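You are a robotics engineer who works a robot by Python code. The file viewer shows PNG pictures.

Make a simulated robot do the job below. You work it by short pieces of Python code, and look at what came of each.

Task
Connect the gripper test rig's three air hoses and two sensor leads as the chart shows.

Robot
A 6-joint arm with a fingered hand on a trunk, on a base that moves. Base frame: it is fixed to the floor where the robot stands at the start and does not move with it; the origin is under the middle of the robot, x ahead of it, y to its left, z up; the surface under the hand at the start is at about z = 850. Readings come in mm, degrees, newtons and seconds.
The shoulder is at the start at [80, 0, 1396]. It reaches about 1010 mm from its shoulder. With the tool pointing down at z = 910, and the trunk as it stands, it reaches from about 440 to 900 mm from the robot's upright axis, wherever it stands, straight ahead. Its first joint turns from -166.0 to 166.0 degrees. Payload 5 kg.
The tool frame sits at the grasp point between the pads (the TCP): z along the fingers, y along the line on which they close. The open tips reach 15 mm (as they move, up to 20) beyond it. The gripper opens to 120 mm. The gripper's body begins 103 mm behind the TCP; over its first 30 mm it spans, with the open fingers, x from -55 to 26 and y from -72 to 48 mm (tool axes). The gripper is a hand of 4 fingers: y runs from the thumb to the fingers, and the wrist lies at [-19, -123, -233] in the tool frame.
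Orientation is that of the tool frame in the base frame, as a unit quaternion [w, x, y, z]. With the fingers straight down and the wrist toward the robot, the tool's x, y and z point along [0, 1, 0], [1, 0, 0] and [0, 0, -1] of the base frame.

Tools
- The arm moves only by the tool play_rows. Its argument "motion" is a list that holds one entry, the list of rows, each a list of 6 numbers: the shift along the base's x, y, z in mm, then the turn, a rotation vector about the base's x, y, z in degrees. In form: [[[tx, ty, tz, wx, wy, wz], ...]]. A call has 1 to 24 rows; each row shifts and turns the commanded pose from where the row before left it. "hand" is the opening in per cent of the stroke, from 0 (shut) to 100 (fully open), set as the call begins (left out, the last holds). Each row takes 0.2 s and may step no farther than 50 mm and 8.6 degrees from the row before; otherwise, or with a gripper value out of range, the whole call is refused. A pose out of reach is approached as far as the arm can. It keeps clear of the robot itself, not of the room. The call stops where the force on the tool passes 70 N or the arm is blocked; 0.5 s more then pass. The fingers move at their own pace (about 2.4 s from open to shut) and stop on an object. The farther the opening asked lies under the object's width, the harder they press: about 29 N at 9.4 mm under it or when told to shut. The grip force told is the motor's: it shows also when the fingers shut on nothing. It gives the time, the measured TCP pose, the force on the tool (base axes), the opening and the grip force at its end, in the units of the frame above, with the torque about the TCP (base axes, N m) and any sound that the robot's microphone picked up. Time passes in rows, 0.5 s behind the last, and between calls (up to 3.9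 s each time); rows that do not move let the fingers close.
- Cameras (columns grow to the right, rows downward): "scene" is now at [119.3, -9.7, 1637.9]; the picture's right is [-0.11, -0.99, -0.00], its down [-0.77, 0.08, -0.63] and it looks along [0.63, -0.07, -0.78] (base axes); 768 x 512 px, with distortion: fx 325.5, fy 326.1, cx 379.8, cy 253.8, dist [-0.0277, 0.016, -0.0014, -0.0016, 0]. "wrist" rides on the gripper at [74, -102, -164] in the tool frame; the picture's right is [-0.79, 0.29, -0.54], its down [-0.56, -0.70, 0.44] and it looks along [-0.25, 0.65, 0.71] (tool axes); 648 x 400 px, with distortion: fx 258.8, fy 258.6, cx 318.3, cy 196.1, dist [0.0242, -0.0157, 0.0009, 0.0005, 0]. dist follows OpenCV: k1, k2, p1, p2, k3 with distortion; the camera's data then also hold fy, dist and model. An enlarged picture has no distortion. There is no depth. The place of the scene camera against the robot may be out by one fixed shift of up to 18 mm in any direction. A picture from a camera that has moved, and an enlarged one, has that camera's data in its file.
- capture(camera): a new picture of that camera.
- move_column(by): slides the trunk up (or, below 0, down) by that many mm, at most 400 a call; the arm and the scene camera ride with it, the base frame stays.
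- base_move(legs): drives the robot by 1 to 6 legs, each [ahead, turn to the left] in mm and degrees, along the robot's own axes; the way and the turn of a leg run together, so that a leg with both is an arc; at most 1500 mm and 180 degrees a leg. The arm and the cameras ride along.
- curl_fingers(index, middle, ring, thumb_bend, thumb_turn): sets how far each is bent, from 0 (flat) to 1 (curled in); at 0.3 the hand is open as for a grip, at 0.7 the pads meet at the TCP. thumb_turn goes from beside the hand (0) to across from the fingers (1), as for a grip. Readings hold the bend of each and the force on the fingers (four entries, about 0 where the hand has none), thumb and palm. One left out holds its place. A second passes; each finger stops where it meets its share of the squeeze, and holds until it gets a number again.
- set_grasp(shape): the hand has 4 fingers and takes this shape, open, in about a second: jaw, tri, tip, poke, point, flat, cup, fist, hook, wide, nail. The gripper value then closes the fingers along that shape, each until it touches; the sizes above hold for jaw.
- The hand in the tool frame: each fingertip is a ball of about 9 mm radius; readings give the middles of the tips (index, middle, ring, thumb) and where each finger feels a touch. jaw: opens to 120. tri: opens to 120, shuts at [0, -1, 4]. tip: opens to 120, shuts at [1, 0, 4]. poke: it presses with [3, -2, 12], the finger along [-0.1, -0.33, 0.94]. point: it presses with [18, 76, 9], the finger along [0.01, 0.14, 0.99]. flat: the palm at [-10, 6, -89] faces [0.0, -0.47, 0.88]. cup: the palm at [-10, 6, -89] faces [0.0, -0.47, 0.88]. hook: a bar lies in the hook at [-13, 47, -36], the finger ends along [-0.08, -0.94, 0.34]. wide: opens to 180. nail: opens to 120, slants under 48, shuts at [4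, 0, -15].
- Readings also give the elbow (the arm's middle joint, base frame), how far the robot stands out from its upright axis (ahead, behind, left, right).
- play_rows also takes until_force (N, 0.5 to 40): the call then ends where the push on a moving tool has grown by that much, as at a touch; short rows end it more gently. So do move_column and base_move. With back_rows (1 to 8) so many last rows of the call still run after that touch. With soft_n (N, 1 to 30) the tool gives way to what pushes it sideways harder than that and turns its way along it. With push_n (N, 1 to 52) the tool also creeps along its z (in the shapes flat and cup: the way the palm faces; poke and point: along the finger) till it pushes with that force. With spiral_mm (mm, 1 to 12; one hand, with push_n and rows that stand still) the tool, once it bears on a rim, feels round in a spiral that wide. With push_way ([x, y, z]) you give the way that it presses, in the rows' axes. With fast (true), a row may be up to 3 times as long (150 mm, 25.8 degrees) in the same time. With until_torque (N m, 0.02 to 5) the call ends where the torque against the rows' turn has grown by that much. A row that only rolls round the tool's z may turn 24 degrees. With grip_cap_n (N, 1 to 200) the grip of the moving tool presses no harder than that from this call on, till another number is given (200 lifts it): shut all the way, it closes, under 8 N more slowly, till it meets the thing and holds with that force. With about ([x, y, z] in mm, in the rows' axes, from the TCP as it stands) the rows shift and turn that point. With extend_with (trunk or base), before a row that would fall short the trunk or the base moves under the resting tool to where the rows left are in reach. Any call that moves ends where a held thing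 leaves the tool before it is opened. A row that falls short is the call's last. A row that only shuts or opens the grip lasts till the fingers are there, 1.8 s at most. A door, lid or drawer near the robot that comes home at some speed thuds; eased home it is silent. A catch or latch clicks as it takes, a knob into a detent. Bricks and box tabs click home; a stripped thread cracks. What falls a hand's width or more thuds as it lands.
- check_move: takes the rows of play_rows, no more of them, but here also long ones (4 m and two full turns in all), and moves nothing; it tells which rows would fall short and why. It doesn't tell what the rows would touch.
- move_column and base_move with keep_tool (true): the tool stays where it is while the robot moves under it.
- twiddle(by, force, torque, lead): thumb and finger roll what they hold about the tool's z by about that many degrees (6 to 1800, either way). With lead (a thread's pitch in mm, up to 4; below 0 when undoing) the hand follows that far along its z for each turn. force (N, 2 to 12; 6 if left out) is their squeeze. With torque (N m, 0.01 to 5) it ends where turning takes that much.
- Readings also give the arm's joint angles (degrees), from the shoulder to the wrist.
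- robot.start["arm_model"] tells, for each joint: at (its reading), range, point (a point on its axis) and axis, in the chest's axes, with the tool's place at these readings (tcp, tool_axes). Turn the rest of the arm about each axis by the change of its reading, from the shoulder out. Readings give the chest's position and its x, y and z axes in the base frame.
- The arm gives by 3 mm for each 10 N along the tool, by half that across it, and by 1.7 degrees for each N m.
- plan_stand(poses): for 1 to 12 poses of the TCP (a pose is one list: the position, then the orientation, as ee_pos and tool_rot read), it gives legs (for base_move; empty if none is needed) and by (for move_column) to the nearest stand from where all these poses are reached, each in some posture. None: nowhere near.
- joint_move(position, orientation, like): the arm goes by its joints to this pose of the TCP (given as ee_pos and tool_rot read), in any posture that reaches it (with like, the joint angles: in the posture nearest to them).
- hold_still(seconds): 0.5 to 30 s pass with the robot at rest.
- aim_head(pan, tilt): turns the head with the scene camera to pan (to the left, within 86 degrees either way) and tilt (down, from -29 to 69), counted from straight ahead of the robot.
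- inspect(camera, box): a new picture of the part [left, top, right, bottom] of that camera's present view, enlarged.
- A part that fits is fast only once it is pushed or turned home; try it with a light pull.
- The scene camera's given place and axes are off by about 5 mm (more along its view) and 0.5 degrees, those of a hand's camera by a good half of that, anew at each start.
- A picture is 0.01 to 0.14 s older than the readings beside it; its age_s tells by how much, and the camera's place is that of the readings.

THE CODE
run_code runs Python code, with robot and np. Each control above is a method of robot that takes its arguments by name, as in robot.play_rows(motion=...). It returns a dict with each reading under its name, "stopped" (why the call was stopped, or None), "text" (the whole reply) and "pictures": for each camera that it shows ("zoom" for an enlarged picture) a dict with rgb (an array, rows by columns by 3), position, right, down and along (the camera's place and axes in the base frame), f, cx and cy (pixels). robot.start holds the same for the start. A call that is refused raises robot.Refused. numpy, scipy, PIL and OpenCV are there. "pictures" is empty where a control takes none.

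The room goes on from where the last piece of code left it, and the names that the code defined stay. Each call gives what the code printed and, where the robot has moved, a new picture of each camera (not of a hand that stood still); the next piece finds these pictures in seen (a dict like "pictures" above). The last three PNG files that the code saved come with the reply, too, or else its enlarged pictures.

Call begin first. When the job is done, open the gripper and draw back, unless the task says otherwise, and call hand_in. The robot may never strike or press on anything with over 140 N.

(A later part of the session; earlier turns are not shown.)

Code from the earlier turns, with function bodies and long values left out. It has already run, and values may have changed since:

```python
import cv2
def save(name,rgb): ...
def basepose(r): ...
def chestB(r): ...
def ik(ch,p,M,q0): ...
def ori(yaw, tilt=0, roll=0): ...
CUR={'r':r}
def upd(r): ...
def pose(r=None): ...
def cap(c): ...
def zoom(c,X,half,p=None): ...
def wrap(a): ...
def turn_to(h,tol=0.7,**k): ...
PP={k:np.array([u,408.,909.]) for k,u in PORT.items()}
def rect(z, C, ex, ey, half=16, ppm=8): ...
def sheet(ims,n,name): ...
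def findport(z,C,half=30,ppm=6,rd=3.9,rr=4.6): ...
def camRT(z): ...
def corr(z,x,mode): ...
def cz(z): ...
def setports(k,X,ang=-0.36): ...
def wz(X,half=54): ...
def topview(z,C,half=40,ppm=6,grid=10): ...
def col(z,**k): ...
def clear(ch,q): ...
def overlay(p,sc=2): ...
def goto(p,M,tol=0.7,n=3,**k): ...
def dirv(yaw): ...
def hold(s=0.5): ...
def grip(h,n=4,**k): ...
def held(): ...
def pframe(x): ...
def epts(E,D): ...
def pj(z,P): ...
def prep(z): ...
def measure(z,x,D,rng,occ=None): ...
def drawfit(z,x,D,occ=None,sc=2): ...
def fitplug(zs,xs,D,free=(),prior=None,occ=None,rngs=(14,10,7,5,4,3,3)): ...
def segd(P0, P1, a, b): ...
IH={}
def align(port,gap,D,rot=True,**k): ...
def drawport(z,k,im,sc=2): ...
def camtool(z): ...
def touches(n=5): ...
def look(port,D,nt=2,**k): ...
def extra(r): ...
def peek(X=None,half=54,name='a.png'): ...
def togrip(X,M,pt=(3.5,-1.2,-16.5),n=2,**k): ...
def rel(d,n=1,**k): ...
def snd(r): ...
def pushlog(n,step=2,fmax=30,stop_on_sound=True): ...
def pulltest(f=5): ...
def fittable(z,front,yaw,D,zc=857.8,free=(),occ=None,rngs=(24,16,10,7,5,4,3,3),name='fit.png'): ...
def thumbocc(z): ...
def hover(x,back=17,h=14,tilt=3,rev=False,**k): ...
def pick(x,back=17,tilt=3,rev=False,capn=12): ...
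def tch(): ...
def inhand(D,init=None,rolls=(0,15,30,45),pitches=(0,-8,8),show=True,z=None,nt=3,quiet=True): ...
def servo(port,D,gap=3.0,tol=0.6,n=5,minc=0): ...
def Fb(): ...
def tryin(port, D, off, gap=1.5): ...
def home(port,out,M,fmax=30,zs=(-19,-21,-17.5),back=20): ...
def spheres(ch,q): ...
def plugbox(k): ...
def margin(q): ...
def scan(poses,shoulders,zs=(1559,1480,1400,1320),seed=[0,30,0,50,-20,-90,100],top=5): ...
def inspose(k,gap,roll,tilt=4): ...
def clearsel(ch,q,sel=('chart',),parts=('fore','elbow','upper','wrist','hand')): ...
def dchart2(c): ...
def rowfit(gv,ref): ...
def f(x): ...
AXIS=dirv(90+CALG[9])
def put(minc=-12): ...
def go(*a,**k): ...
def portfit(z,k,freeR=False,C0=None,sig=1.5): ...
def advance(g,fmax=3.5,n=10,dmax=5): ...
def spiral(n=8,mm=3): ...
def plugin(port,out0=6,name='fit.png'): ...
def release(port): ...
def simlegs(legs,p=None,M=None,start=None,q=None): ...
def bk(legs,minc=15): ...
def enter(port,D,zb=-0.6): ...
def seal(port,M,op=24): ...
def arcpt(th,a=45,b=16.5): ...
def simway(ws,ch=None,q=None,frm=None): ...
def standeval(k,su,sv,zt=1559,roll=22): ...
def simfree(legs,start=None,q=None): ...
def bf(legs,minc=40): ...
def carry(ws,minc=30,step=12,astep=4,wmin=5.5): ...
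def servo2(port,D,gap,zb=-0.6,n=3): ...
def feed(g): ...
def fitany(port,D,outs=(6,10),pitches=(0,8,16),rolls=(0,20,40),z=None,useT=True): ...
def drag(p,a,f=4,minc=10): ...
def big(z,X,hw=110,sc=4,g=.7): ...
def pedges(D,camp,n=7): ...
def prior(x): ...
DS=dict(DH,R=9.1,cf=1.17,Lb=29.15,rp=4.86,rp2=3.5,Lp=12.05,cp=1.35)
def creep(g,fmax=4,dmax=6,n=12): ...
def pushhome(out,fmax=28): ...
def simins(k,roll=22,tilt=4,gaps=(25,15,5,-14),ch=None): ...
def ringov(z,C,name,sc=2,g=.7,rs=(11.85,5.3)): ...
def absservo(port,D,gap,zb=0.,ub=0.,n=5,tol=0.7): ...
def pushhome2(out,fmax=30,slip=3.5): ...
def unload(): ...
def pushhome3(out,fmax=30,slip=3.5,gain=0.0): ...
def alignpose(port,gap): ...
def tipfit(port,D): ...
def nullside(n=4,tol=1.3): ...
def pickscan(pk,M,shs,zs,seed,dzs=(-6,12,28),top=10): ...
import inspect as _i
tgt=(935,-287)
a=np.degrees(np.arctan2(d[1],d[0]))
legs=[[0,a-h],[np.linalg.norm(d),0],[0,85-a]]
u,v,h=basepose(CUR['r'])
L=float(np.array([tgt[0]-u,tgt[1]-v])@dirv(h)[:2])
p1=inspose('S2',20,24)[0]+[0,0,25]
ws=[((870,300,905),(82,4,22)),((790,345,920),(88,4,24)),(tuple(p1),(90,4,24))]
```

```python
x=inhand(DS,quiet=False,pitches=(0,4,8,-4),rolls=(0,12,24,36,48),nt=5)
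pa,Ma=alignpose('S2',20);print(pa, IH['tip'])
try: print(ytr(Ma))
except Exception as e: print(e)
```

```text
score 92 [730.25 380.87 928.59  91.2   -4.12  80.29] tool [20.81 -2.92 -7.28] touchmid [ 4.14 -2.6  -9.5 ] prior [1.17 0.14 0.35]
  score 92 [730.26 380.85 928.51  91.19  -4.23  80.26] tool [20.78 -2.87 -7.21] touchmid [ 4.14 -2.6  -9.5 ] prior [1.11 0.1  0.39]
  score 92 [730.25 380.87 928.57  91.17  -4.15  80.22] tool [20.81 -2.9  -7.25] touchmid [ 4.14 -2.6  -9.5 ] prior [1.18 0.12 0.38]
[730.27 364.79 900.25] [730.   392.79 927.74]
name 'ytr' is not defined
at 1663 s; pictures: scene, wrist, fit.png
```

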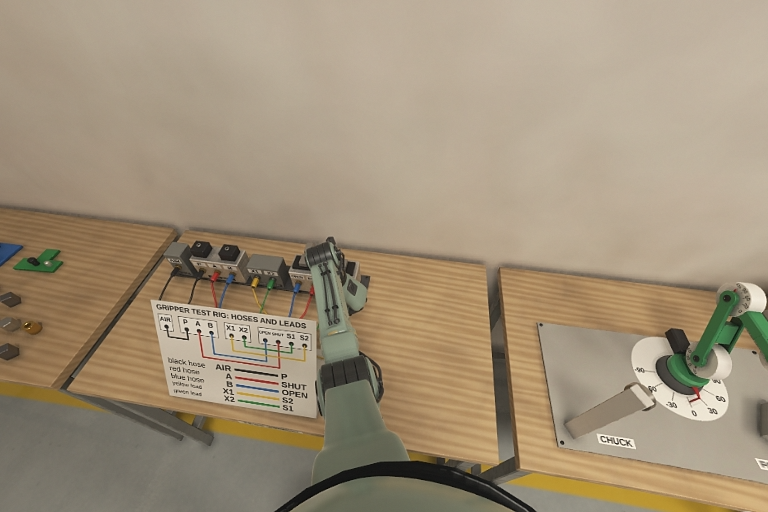

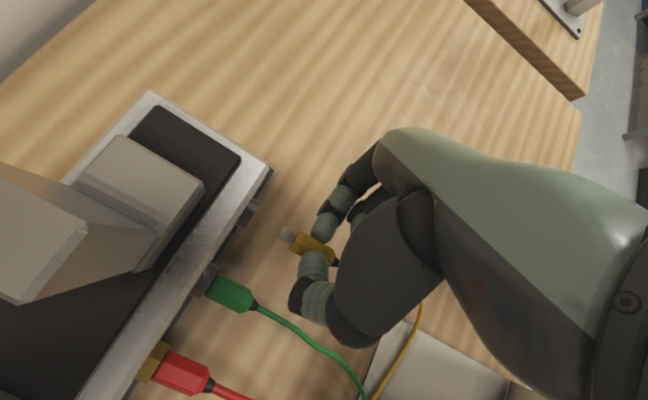

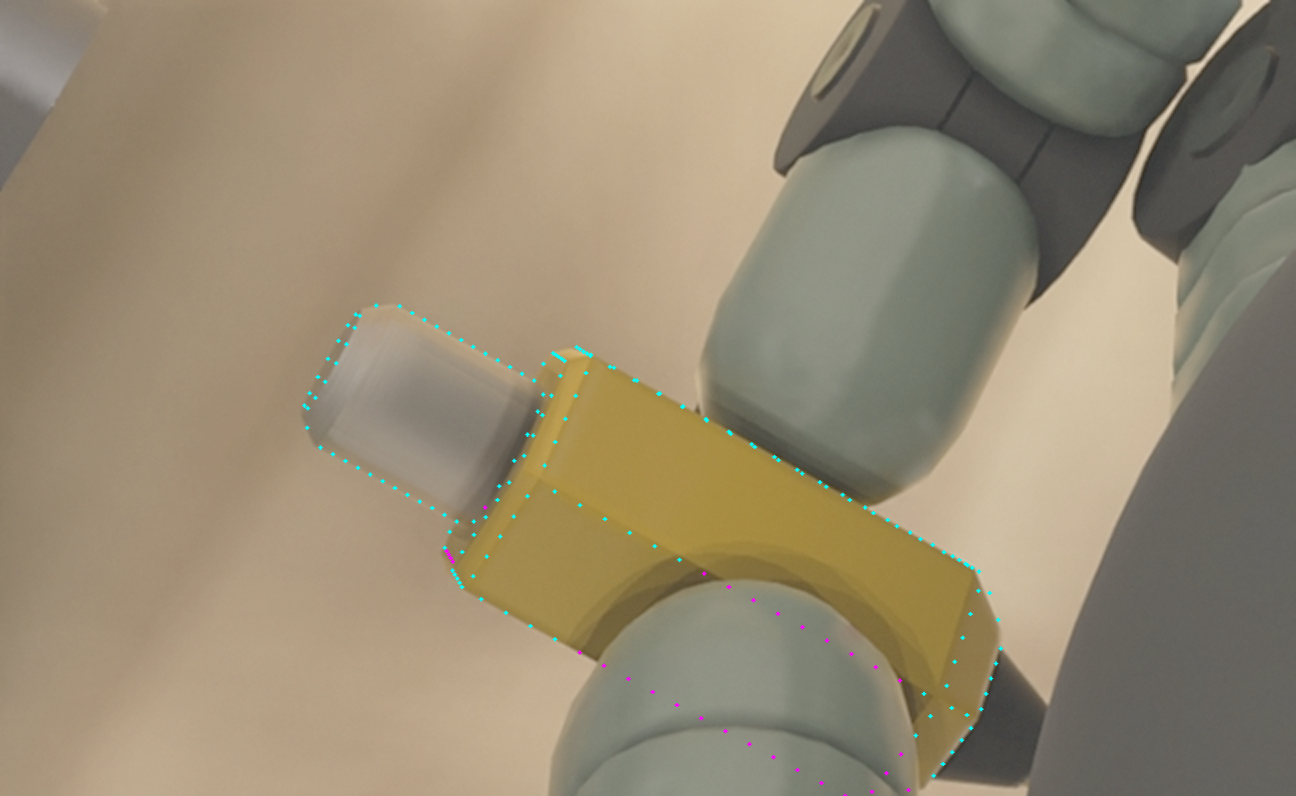

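```python
ch=chestB(CUR['r']);q=np.array(CUR['r']['joint angles'])
for g in (20,15,10,5,0,-12):
    pa,Ma=alignpose('S2',g);q,e=ik(ch,pa,Ma,q);print(g,pa,round(e,1),clearsel(ch,q),clear(ch,q),q.round())
```

```text
20 [730.27 364.79 900.25] 0.0 17 (16, 'finger', 'plugS1') [-30.  29.   0.  57. -15. -85. 118.]
15 [730.29 369.79 900.25] 0.0 19 (14, 'finger', 'plugS1') [-30.  30.   0.  56. -15. -85. 118.]
10 [730.3  374.79 900.25] 0.0 22 (13, 'finger', 'plugS1') [-29.  31.   0.  54. -15. -84. 118.]
5 [730.31 379.79 900.25] 0.0 25 (13, 'finger', 'plugS1') [-29.  31.   0.  53. -15. -83. 118.]
0 [730.32 384.79 900.25] 0.0 28 (13, 'finger', 'plugS1') [-29.  32.   0.  51. -15. -82. 118.]
-12 [730.35 396.79 900.25] 0.0 34 (13, 'finger', 'grip') [-29.  35.   0.  47. -15. -80. 118.]
at 1663 s; pictures: none, as the robot has not moved
```

```python
align('S2',18,DS,step=6)
e=look('S2',DS,nt=4)
```

```text
clr (15, 'finger', 'plugS1') p [730.77 365.82 899.3 ] ytr [90.44  8.15 23.94] F [-0.33  0.38 -0.6 ] w 7.4 gf 12.1 q [-30.  29.   0.  57. -15. -85. 119.] base [ 928.1 -286.8   83.8] cz 1558.3 stop None
  score 76 [733.79 384.94 910.34  90.02   0.02  79.93] tool [20.78 -2.85 -7.14] touchmid [ 4.08 -2.36 -9.54] prior [ 1.47 -0.05  0.23]
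ERR [  1.38 -18.06  -0.93] yaw 90.0 pitch 0.0 port shift [-0.15 -0.24  0.37] R 11.97 w 7.4
at 1667 s; pictures: scene, wrist, fit.png
```

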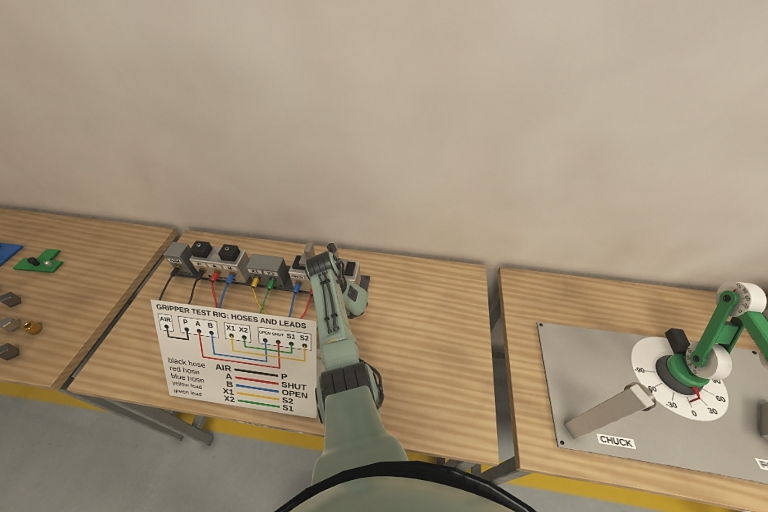

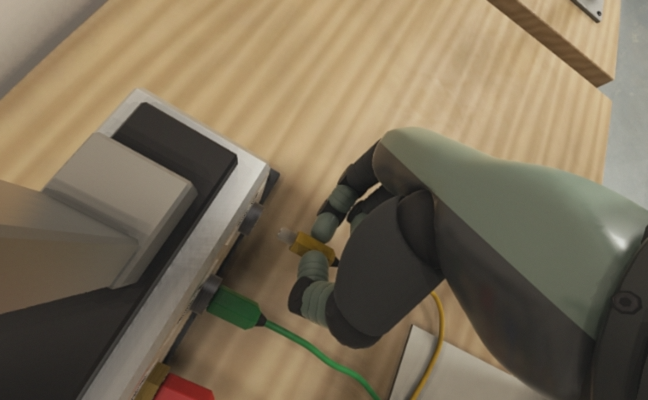

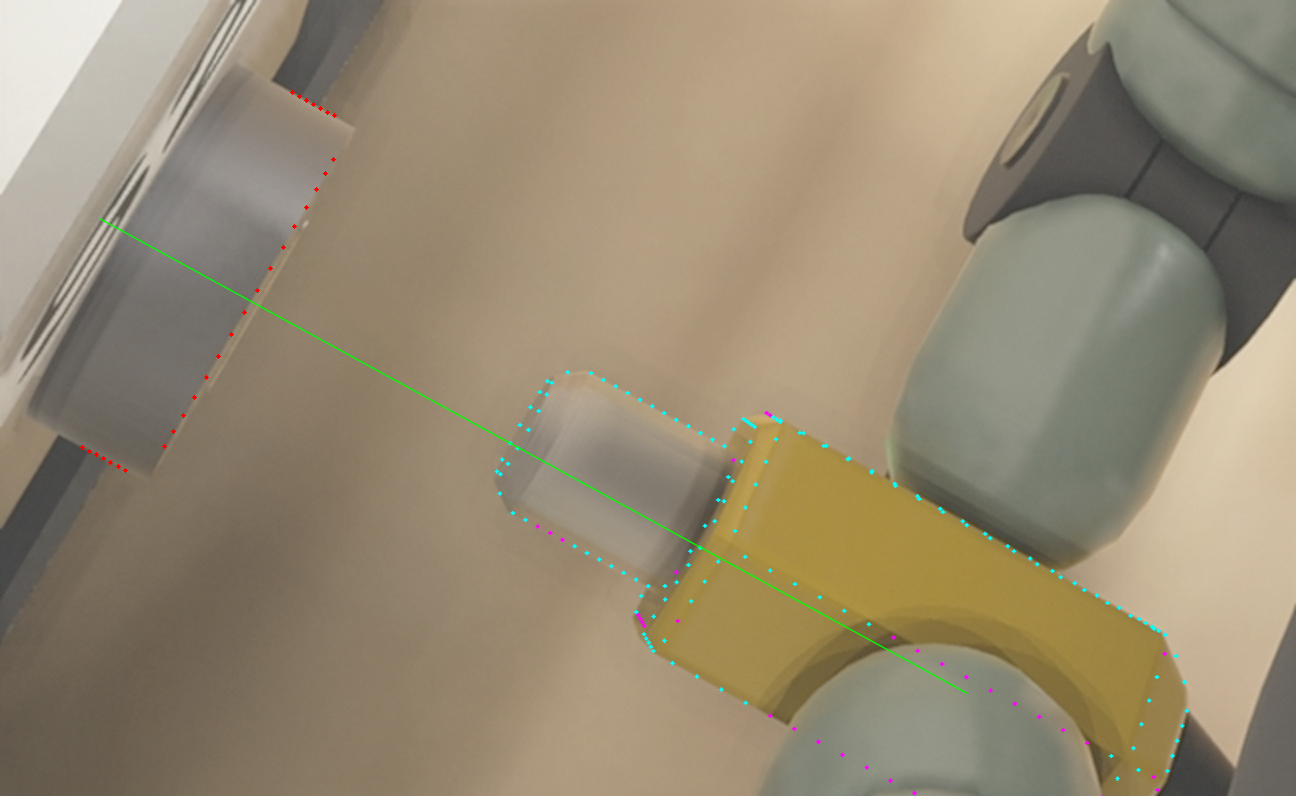

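```python
PP['S2']=np.array([732.6,415.0,910.8])
e=absservo('S2',DS,3)
d=creep(-e[1],fmax=3.5)
t=tipfit('S2',DS)
```

```text
score 76 [733.9  384.77 910.77  90.07   0.25  80.1 ] tool [20.83 -2.99 -7.33] touchmid [ 3.85 -2.62 -9.4 ] prior [1.09 0.26 0.15]
err [  1.33 -18.28   0.02]
  score 82 [730.88 398.94 910.37  90.04   0.4   79.83] tool [20.82 -3.02 -7.44] touchmid [ 4.07 -2.65 -9.72] prior [ 1.01 -0.04  0.07]
err [-1.72 -4.11 -0.35]
  score 80 [731.71 398.99 910.61  90.05   0.33  79.89] tool [20.76 -2.82 -7.17] touchmid [ 3.92 -2.4  -9.52] prior [ 1.2  -0.02  0.14]
err [-0.89 -4.06 -0.12]
  score 80 [733.08 399.99 911.35  90.05   0.3   79.81] tool [20.78 -2.93 -7.29] touchmid [ 4.25 -2.4  -9.7 ] prior [ 1.44 -0.14  0.1 ]
err [ 0.47 -3.06  0.62]
  score 79 [732.44 400.16 911.11  90.09   0.44  80.06] tool [20.8  -2.92 -7.24] touchmid [ 4.17 -2.47 -9.55] prior [ 1.17 -0.06  0.04]
err [-0.17 -2.89  0.41]
  depth -1.4 lat [-0.68 -0.9 ] F [ 0.26  0.76 -0.2 ] []
  depth -0.1 lat [-0.73 -0.4 ] F [ 0.74  0.52 -0.2 ] []
  depth 1.6 lat [-1.54 -0.7 ] F [ 0.14 -0.01 -0.9 ] []
  depth 2.1 lat [-1.02 -0.9 ] F [-0.78 -2.15 -0.5 ] []
  depth 2.5 lat [-1.41 -1.  ] F [-1.73 -3.64  0.5 ] []
score 59 tip-port(seen) [ 0.17  3.22 -0.55] tip-PP [ 0.3   1.85 -0.29] yaw 91.2 pitch -0.7 F [-1.73 -3.64  0.5 ]
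at 1680 s; pictures: scene, wrist, fit.png
```

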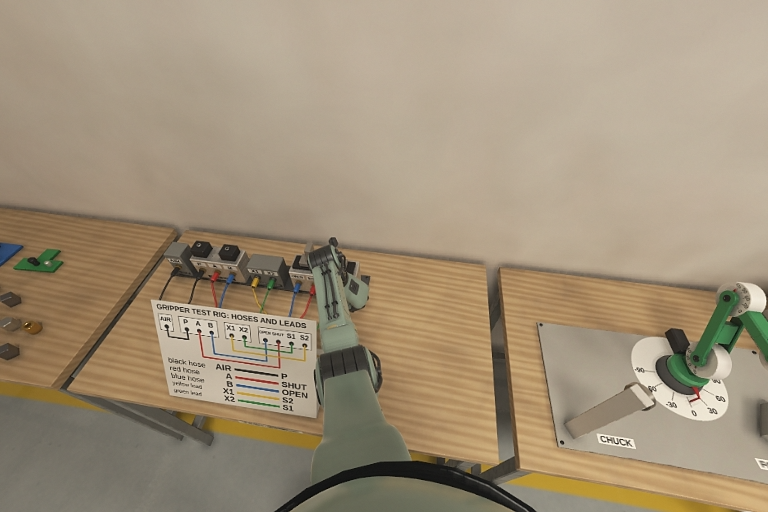

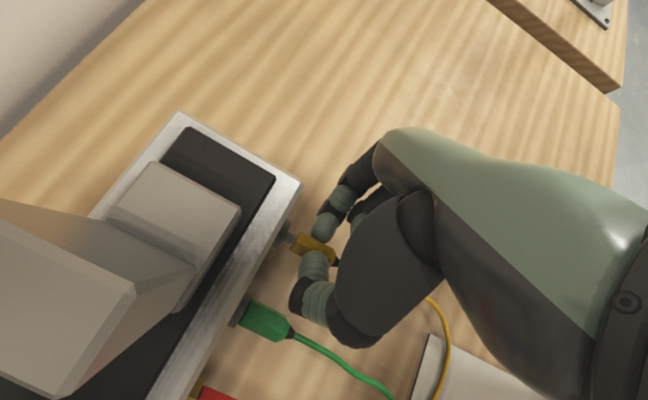

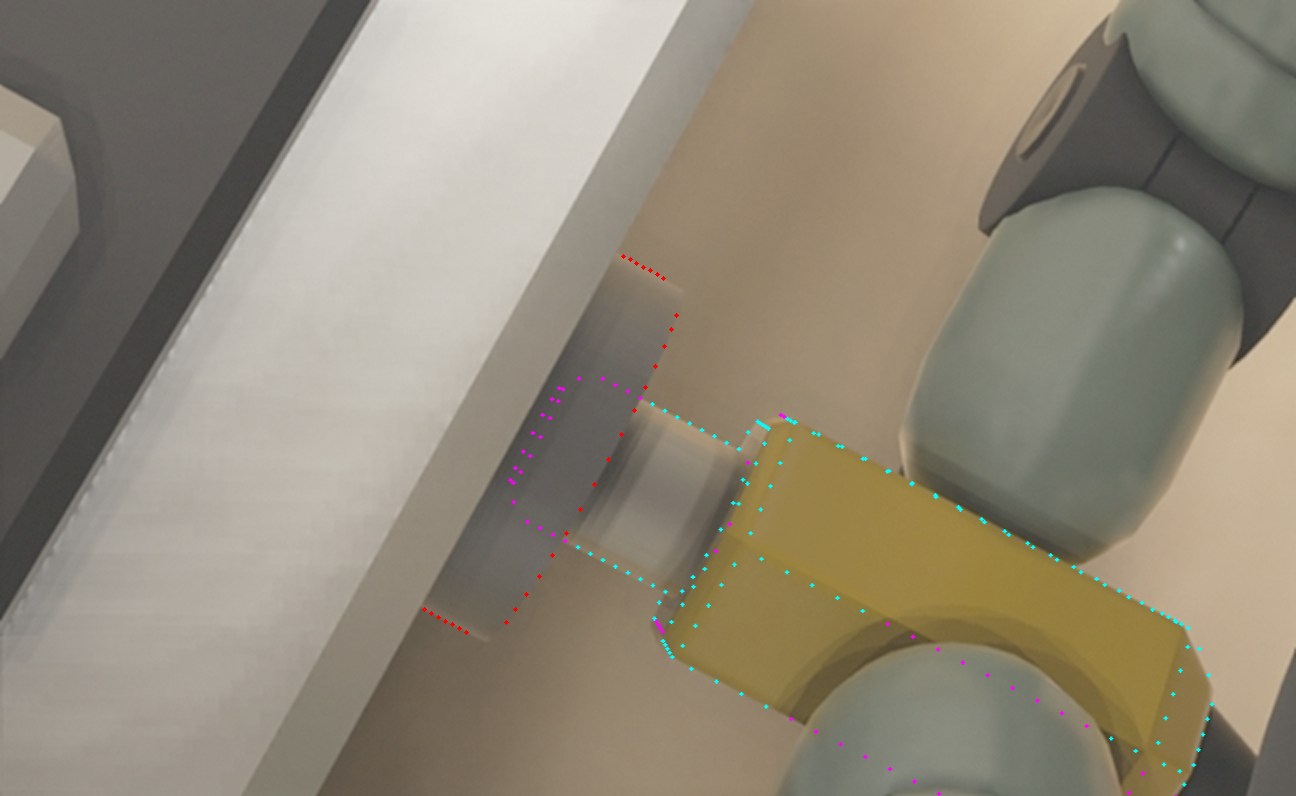

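```python
rel([-0.6,0,0.1],2);hold();print(pose()[0],Fb())
pushlog(3,1.5,7.0)
t=tipfit('S2',DS)
```

```text
[729.26 387.89 900.1 ] [ 1.52 -3.72 -0.4 ]
0 [729.49 388.23 900.6 ] F [ 0.78 -4.23 -0.9 ] w 7.3 touch [[3.4, 4.9, -9.6], None, None, [4.2, -9.9, -9.7]] [] None
1 [728.91 390.11 901.  ] F [ 1.2 -4.4 -0.5] w 7.3 touch [[3.5, 4.9, -10.1], None, None, [3.7, -9.9, -8.8]] [] None
2 [729.47 389.01 900.3 ] F [ 2.99 -6.15 -0.8 ] w 7.3 touch [[3.8, 5.4, -9.5], None, None, [2.6, -9.7, -9.4]] [] None
score 56 tip-port(seen) [-0.06  6.09  0.47] tip-PP [0.16 6.22 0.25] yaw 89.6 pitch -2.0 F [ 2.99 -6.15 -0.8 ]
at 1683 s; pictures: scene, wrist, fit.png
```

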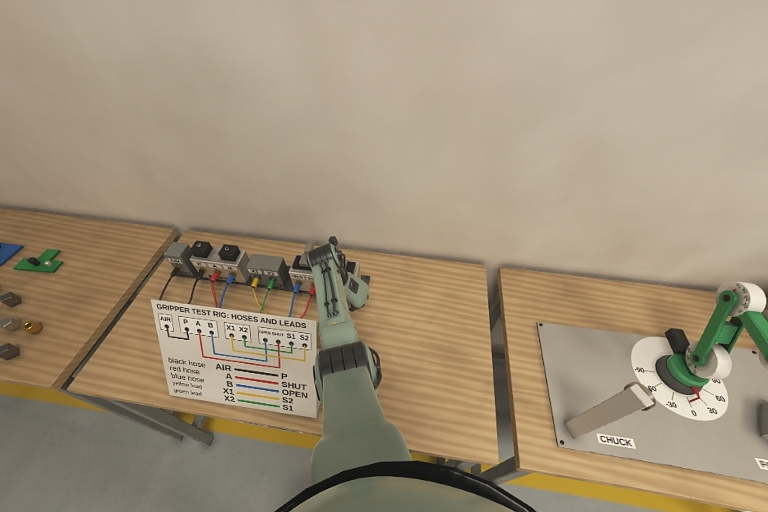

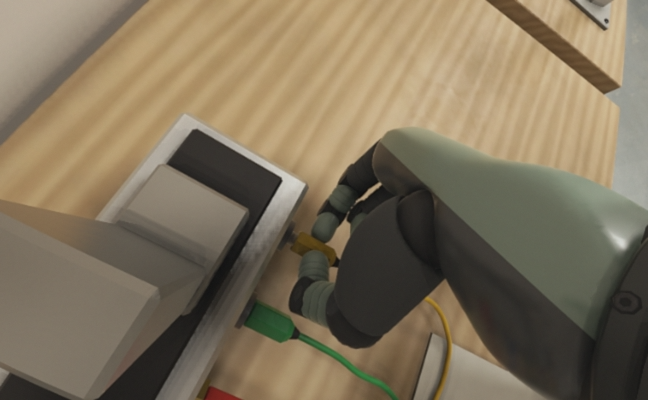

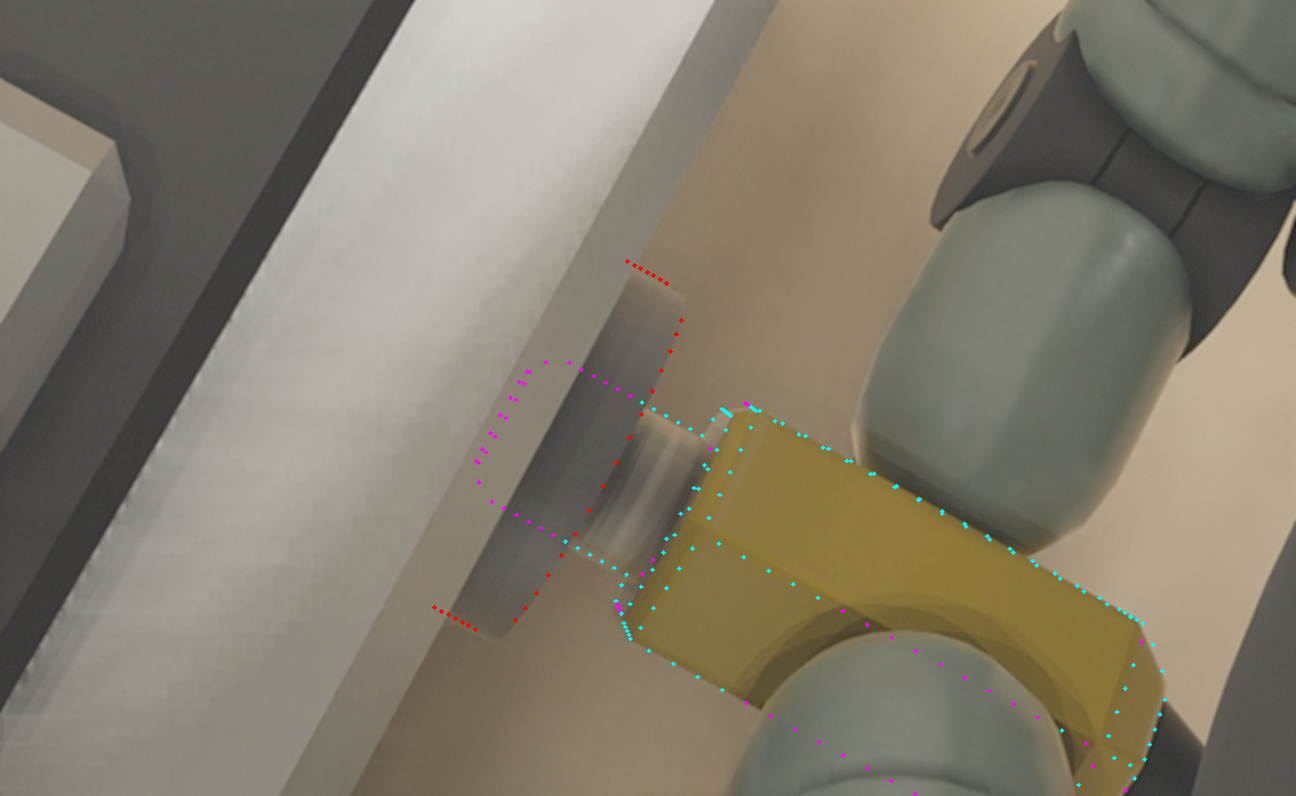

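```python
rel([0.4,-1.2,-0.1],2);hold();print(Fb())
if Fb()[1]<-4.5: rel(-AXIS*1,2);hold();print(Fb())
grip(0,5,grip_cap_n=200);tch()
nullside()
z=peek(PP['S2']-AXIS*15)
```

```text
[ 1.64 -3.09  0.3 ]
w 5.9 gf 29.6 ff [26.8, 0.0, 0.1, 0.1, 26.3, 0.1] tips [[5.9, 12.3, -13.1], [-10.3, -3.1, -68.4], [3.8, -16.0, -15.5]] F [-0.13 -4.1   1.  ] None
   w 5.9 [26.8, 0.0, 0.1, 0.1, 26.3, 0.1] [[2.0, 4.9, -8.6], None, None, [2.2, -9.0, -8.2]]
   F [ 0.08 -4.19  0.3 ] [[2.3, 5.2, -9.7], [3.2, -9.8, -8.4]] 5.9
at 1687 s; pictures: scene, wrist, a.png
```

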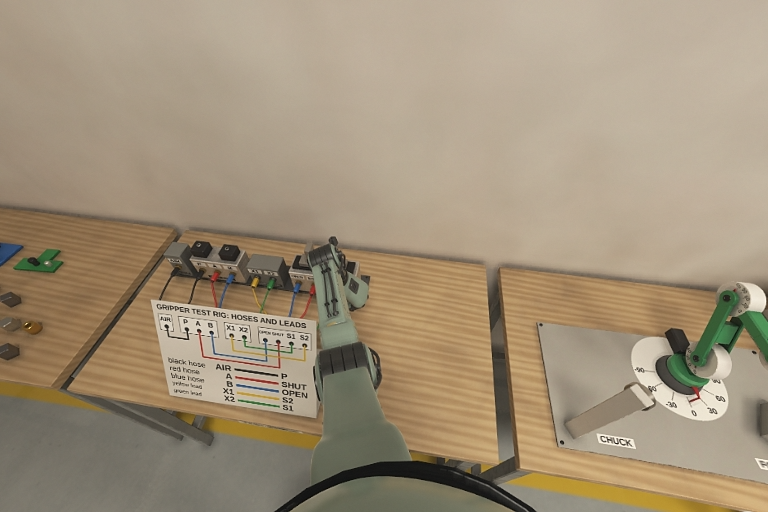

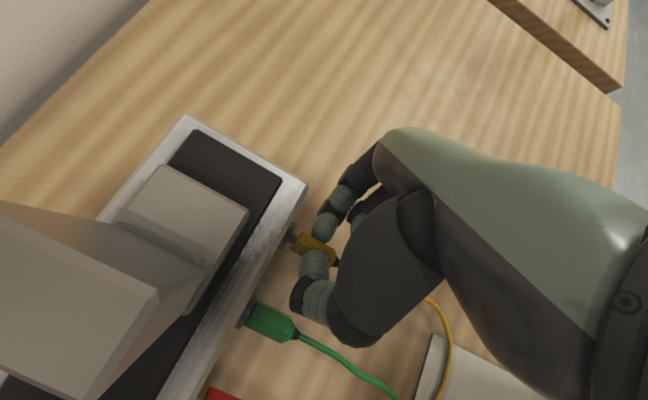

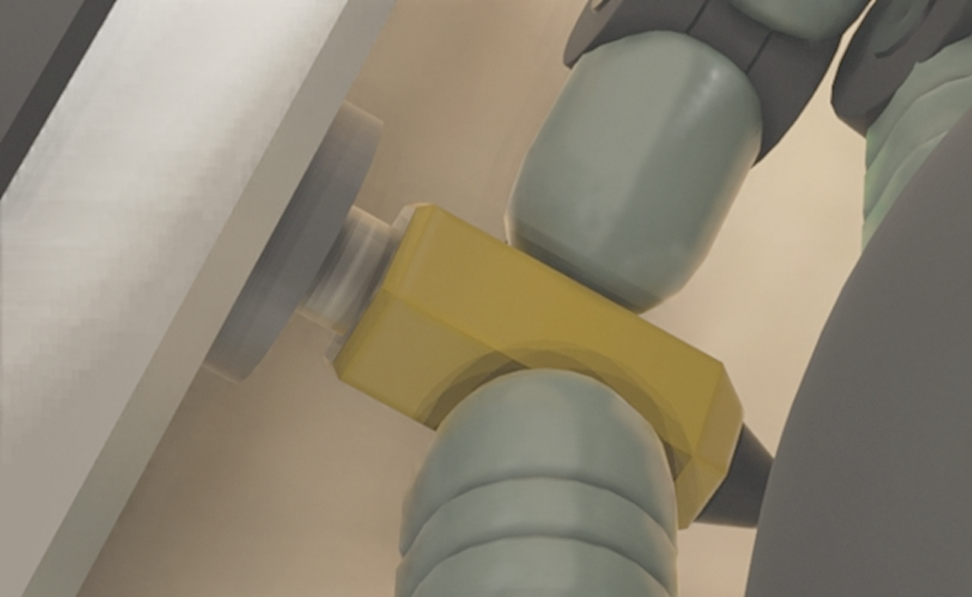

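```python
s=pushhome3(6,slip=4,gain=0.15)
z=peek(PP['S2']-AXIS*15)
```

```text
0 adv 0.1 F [ 0.59 -8.26  1.3 ] w 5.9 J4 47.9 [[1.5, 5.4, -8.9], [3.2, -9.6, -7.9]] [] None
1 adv 1.8 F [ 1.18 -8.94  1.  ] w 5.9 J4 47.5 [[2.0, 4.7, -9.8], [3.4, -8.5, -7.6]] [] None
2 adv 3.1 F [  1.49 -10.66   0.4 ] w 5.8 J4 46.7 [[1.8, 4.9, -9.3], [2.7, -8.9, -8.8]] [] None
3 adv 6.3 F [ 1.7  -9.68  1.8 ] w 5.8 J4 45.6 [[2.9, 5.6, -9.0], [3.0, -9.0, -9.4]] ['heard: snap'] None
0 [731.28 396.97 899.9 ] F [ -1.09 -13.18   1.5 ] w 6.0 touch [[2.7, 5.2, -9.0], None, None, [2.4, -10.0, -8.6]] [] None
at 1690 s; pictures: scene, wrist, a.png
```

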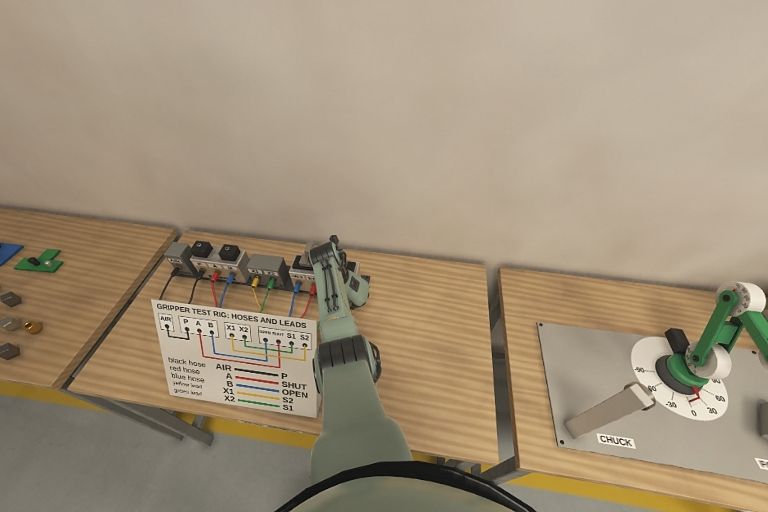

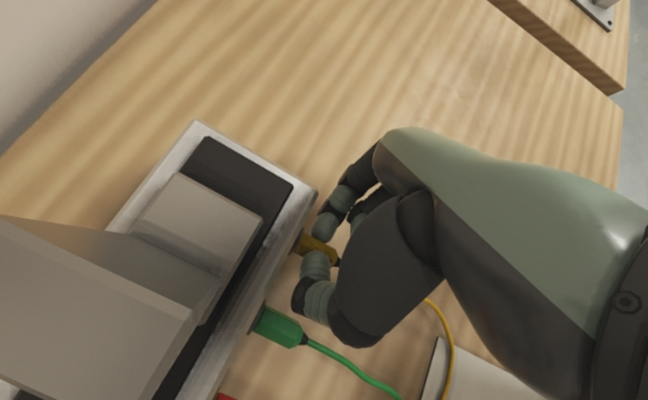

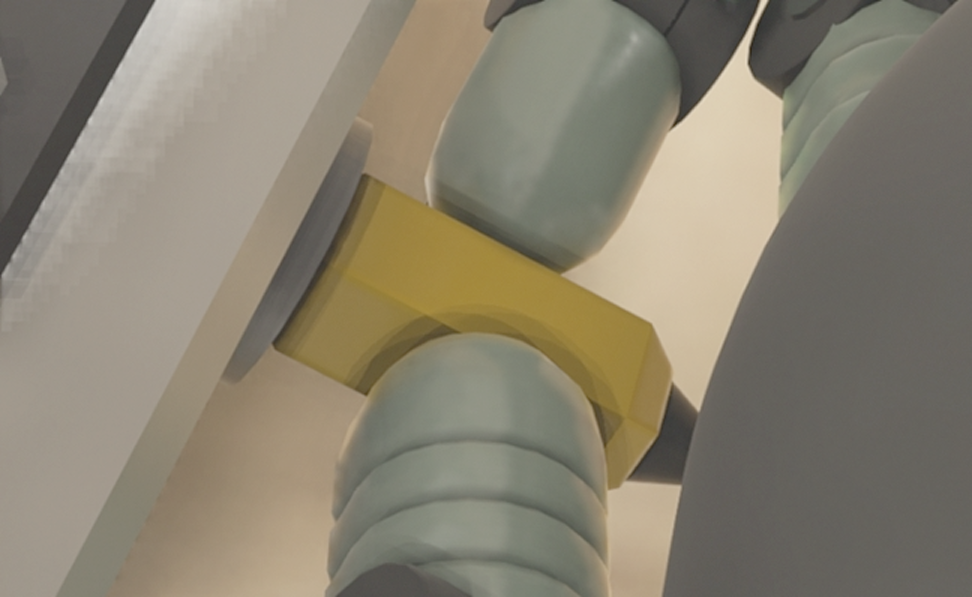

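```python
pulltest(4.5)
z=peek(PP['S2']-AXIS*15,name='b.png')
release('S2')
ws=[((735,335,1025),(100,10,20))]
_=simway(ws)
```

```text
pull [731.32 396.61 900.4 ] [-0.37 -7.77 -0.7 ] [] None
  pull [729.21 396.75 900.9 ] [-0.38 -3.52  0.  ] [] None
  pull [729.27 396.67 900.9 ] [-0.61 -0.67 -0.3 ] [] None
  pull [729.17 396.18 901.2 ] [-0.72  1.89  0.7 ] [] None
  pull [729.86 394.79 901.5 ] [-0.24  4.98 -2.6 ] [] None
w 32.1 gf 0.1 ff [0.0, 0.1, 0.0, 0.0, 0.1, 0.0] tips [[3.2, 25.1, -15.0], [-11.6, -3.5, -56.2], [3.6, -25.5, -16.8]] F [ 0.21 -0.08 -0.3 ] None
clr (22, 'finger', 'grip') p [740.13 376.68 956.9 ] ytr [90.31  8.33 23.85] F [-1.21  0.93 -1.  ] w 32.1 gf 0.2 q [-29.  29.   0.  66. -15. -94. 115.] base [ 928.1 -286.9   83.8] cz 1557.5 stop None
(735, 335, 1025) (100, 10, 20) (45, 'tip', 'grip') 0.0 6 [ -32.   23.    0.   87.  -20. -106.  105.] hose 334
at 1698 s; pictures: scene, wrist, b.png
```

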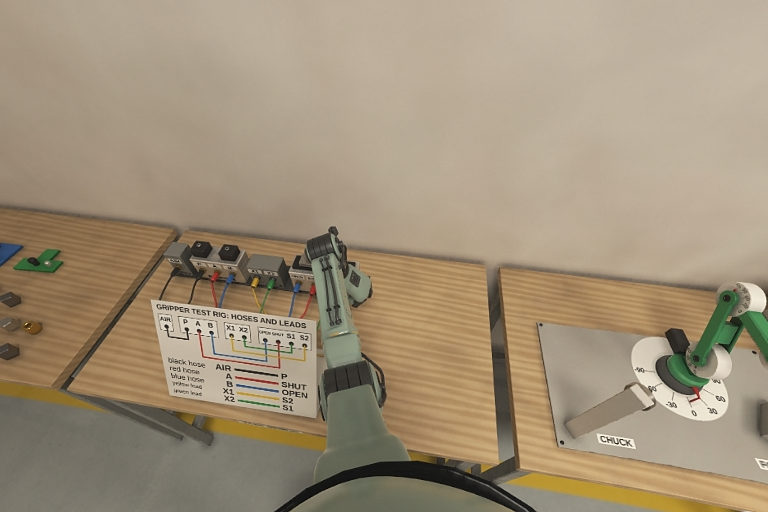

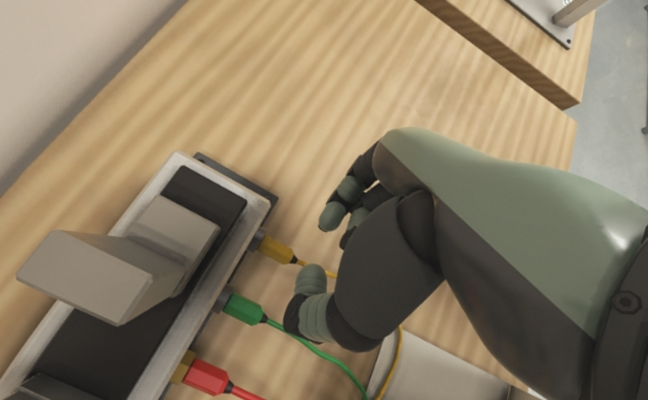

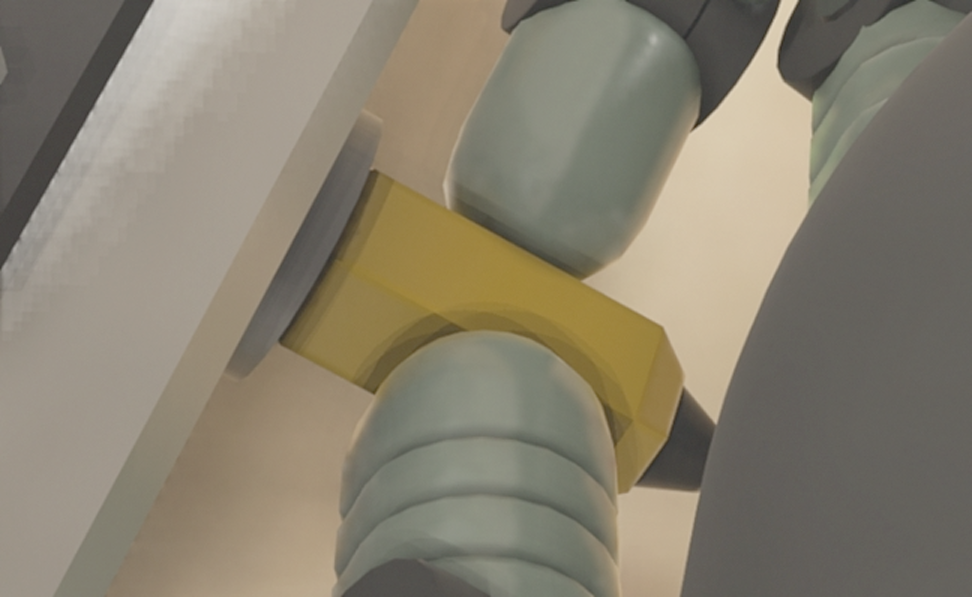

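```python
go(p=(735,335,1025),M=ori(100,10,20),minc=25,step=15)
def sheet(keys,cam='wrist',half=30,name='sheet.png',cols=2):
    ims=[];p=cap(cam)
    for k in keys:
        z=zoom(cam,PP[k]-AXIS*8,half,p=p);im=cv2.resize((255*(z['rgb']/255.)**.7).astype(np.uint8),(648,400));cv2.putText(im,k,(8,30),0,1,(255,0,255),2);ims.append(im)
    while len(ims)%cols: ims.append(np.zeros_like(ims[0]))
    save(name,np.vstack([np.hstack(ims[i:i+cols]) for i in range(0,len(ims),cols)]))
sheet(['S2','S1','SHUT','OPEN'])
```

```text
clr (42, 'tip', 'grip') p [ 733.59  334.66 1025.  ] ytr [100.07  10.03  20.  ] F [-0.15 -0.13 -0.3 ] w 32.1 gf 0.1 q [ -32.   23.    0.   87.  -20. -106.  105.] base [ 928.1 -286.8   83.8] cz 1557.5 stop None
at 1700 s; pictures: scene, wrist, sheet.png
```

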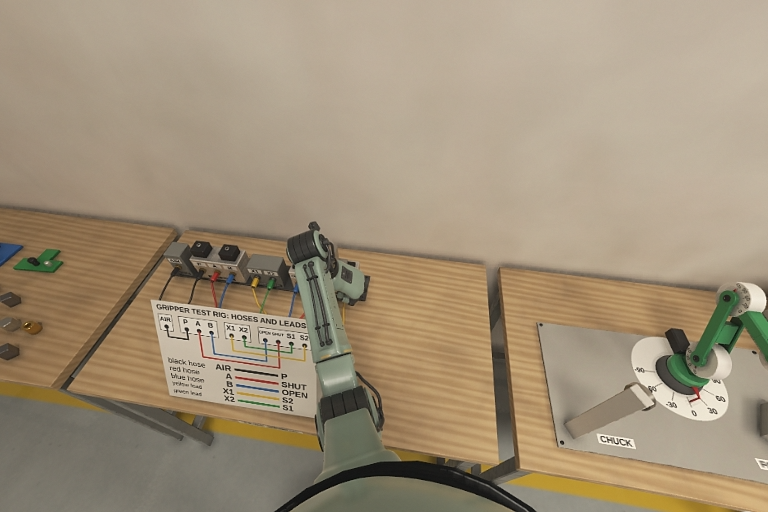

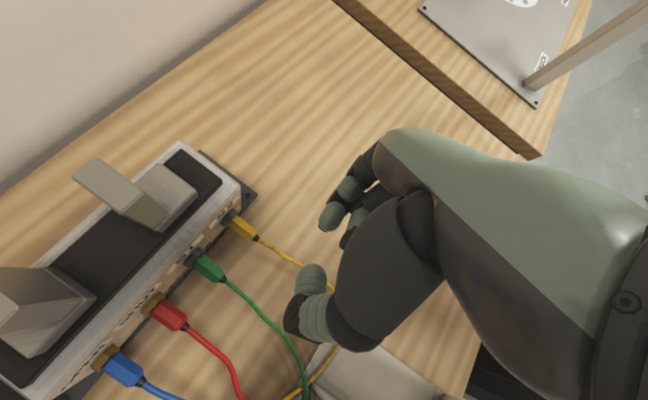

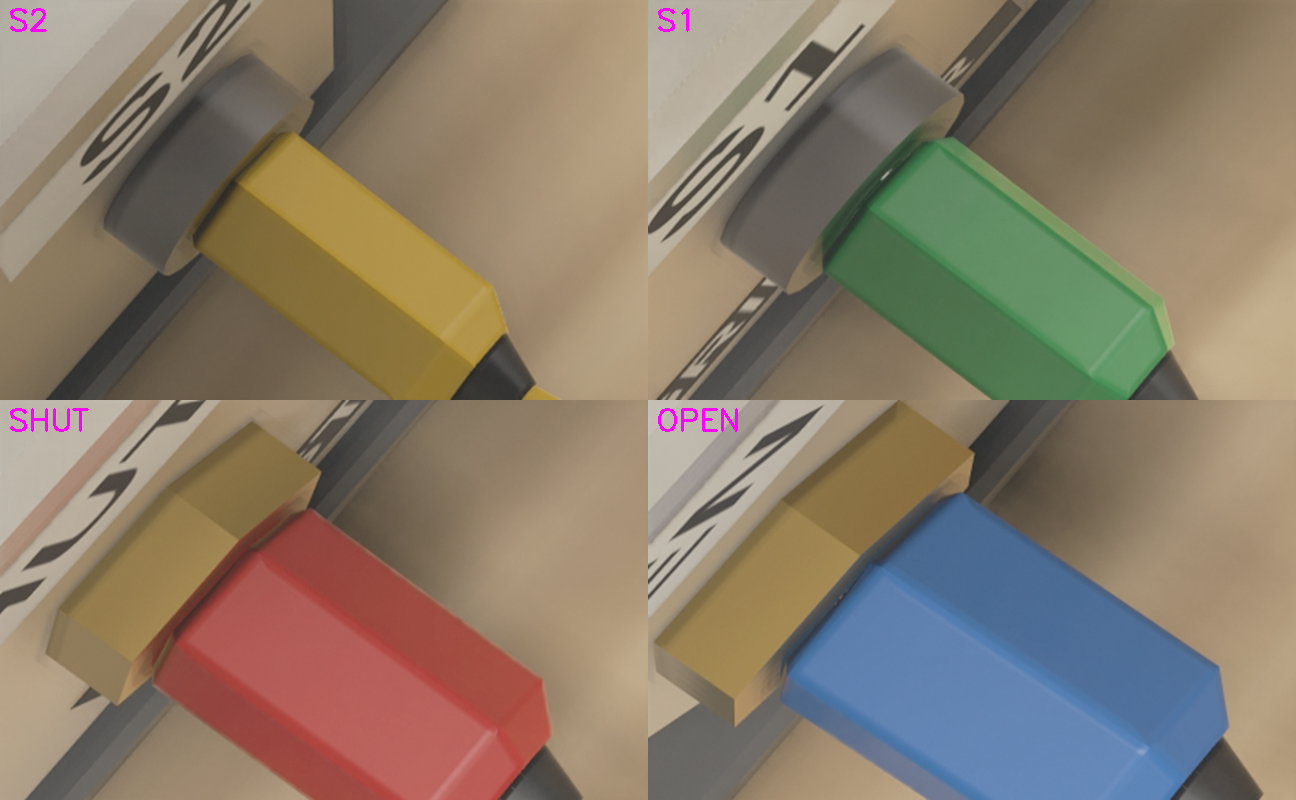

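```python
ws=[((800,320,1120),(110,18,10)),((720,335,1228),(165,20,0))]
_=simway(ws)
```

```text
(800, 320, 1120) (110, 18, 10) (83, 'palm', 'chart') 0.0 5 [ -30.   17.    0.  109.  -31. -110.   87.] hose 434
(720, 335, 1228) (165, 20, 0) (115, 'finger', 'chart') 0.0 5 [ -28.   22.    0.  120.   -8. -101.   39.] hose 436
at 1700 s; pictures: none, as the robot has not moved
```

```python
for p,a in ws: go(p=p,M=ori(*a),minc=35,step=25)
sheet(['AIR','P','A','B','X1','X2'],cam='scene',half=12,name='sheet.png')
z=zoom('scene',[450,330,880],125);save('z.png',z['rgb'])
```

```text
clr (83, 'palm', 'chart') p [ 798.44  322.06 1120.8 ] ytr [110.07  18.01   9.98] F [-0.1   0.57  0.4 ] w 32.1 gf 0.1 q [ -31.   18.    0.  109.  -31. -110.   87.] base [ 928.1 -286.8   83.8] cz 1557.5 stop None
clr (117, 'finger', 'chart') p [ 719.58  332.9  1225.7 ] ytr [165.25  19.58  -0.03] F [-0.39 -0.47  0.1 ] w 32.1 gf 0.0 q [ -28.   22.    0.  120.   -8. -102.   38.] base [ 928.1 -286.9   83.8] cz 1557.5 stop None
at 1704 s; pictures: scene, wrist, sheet.png, z.png
```

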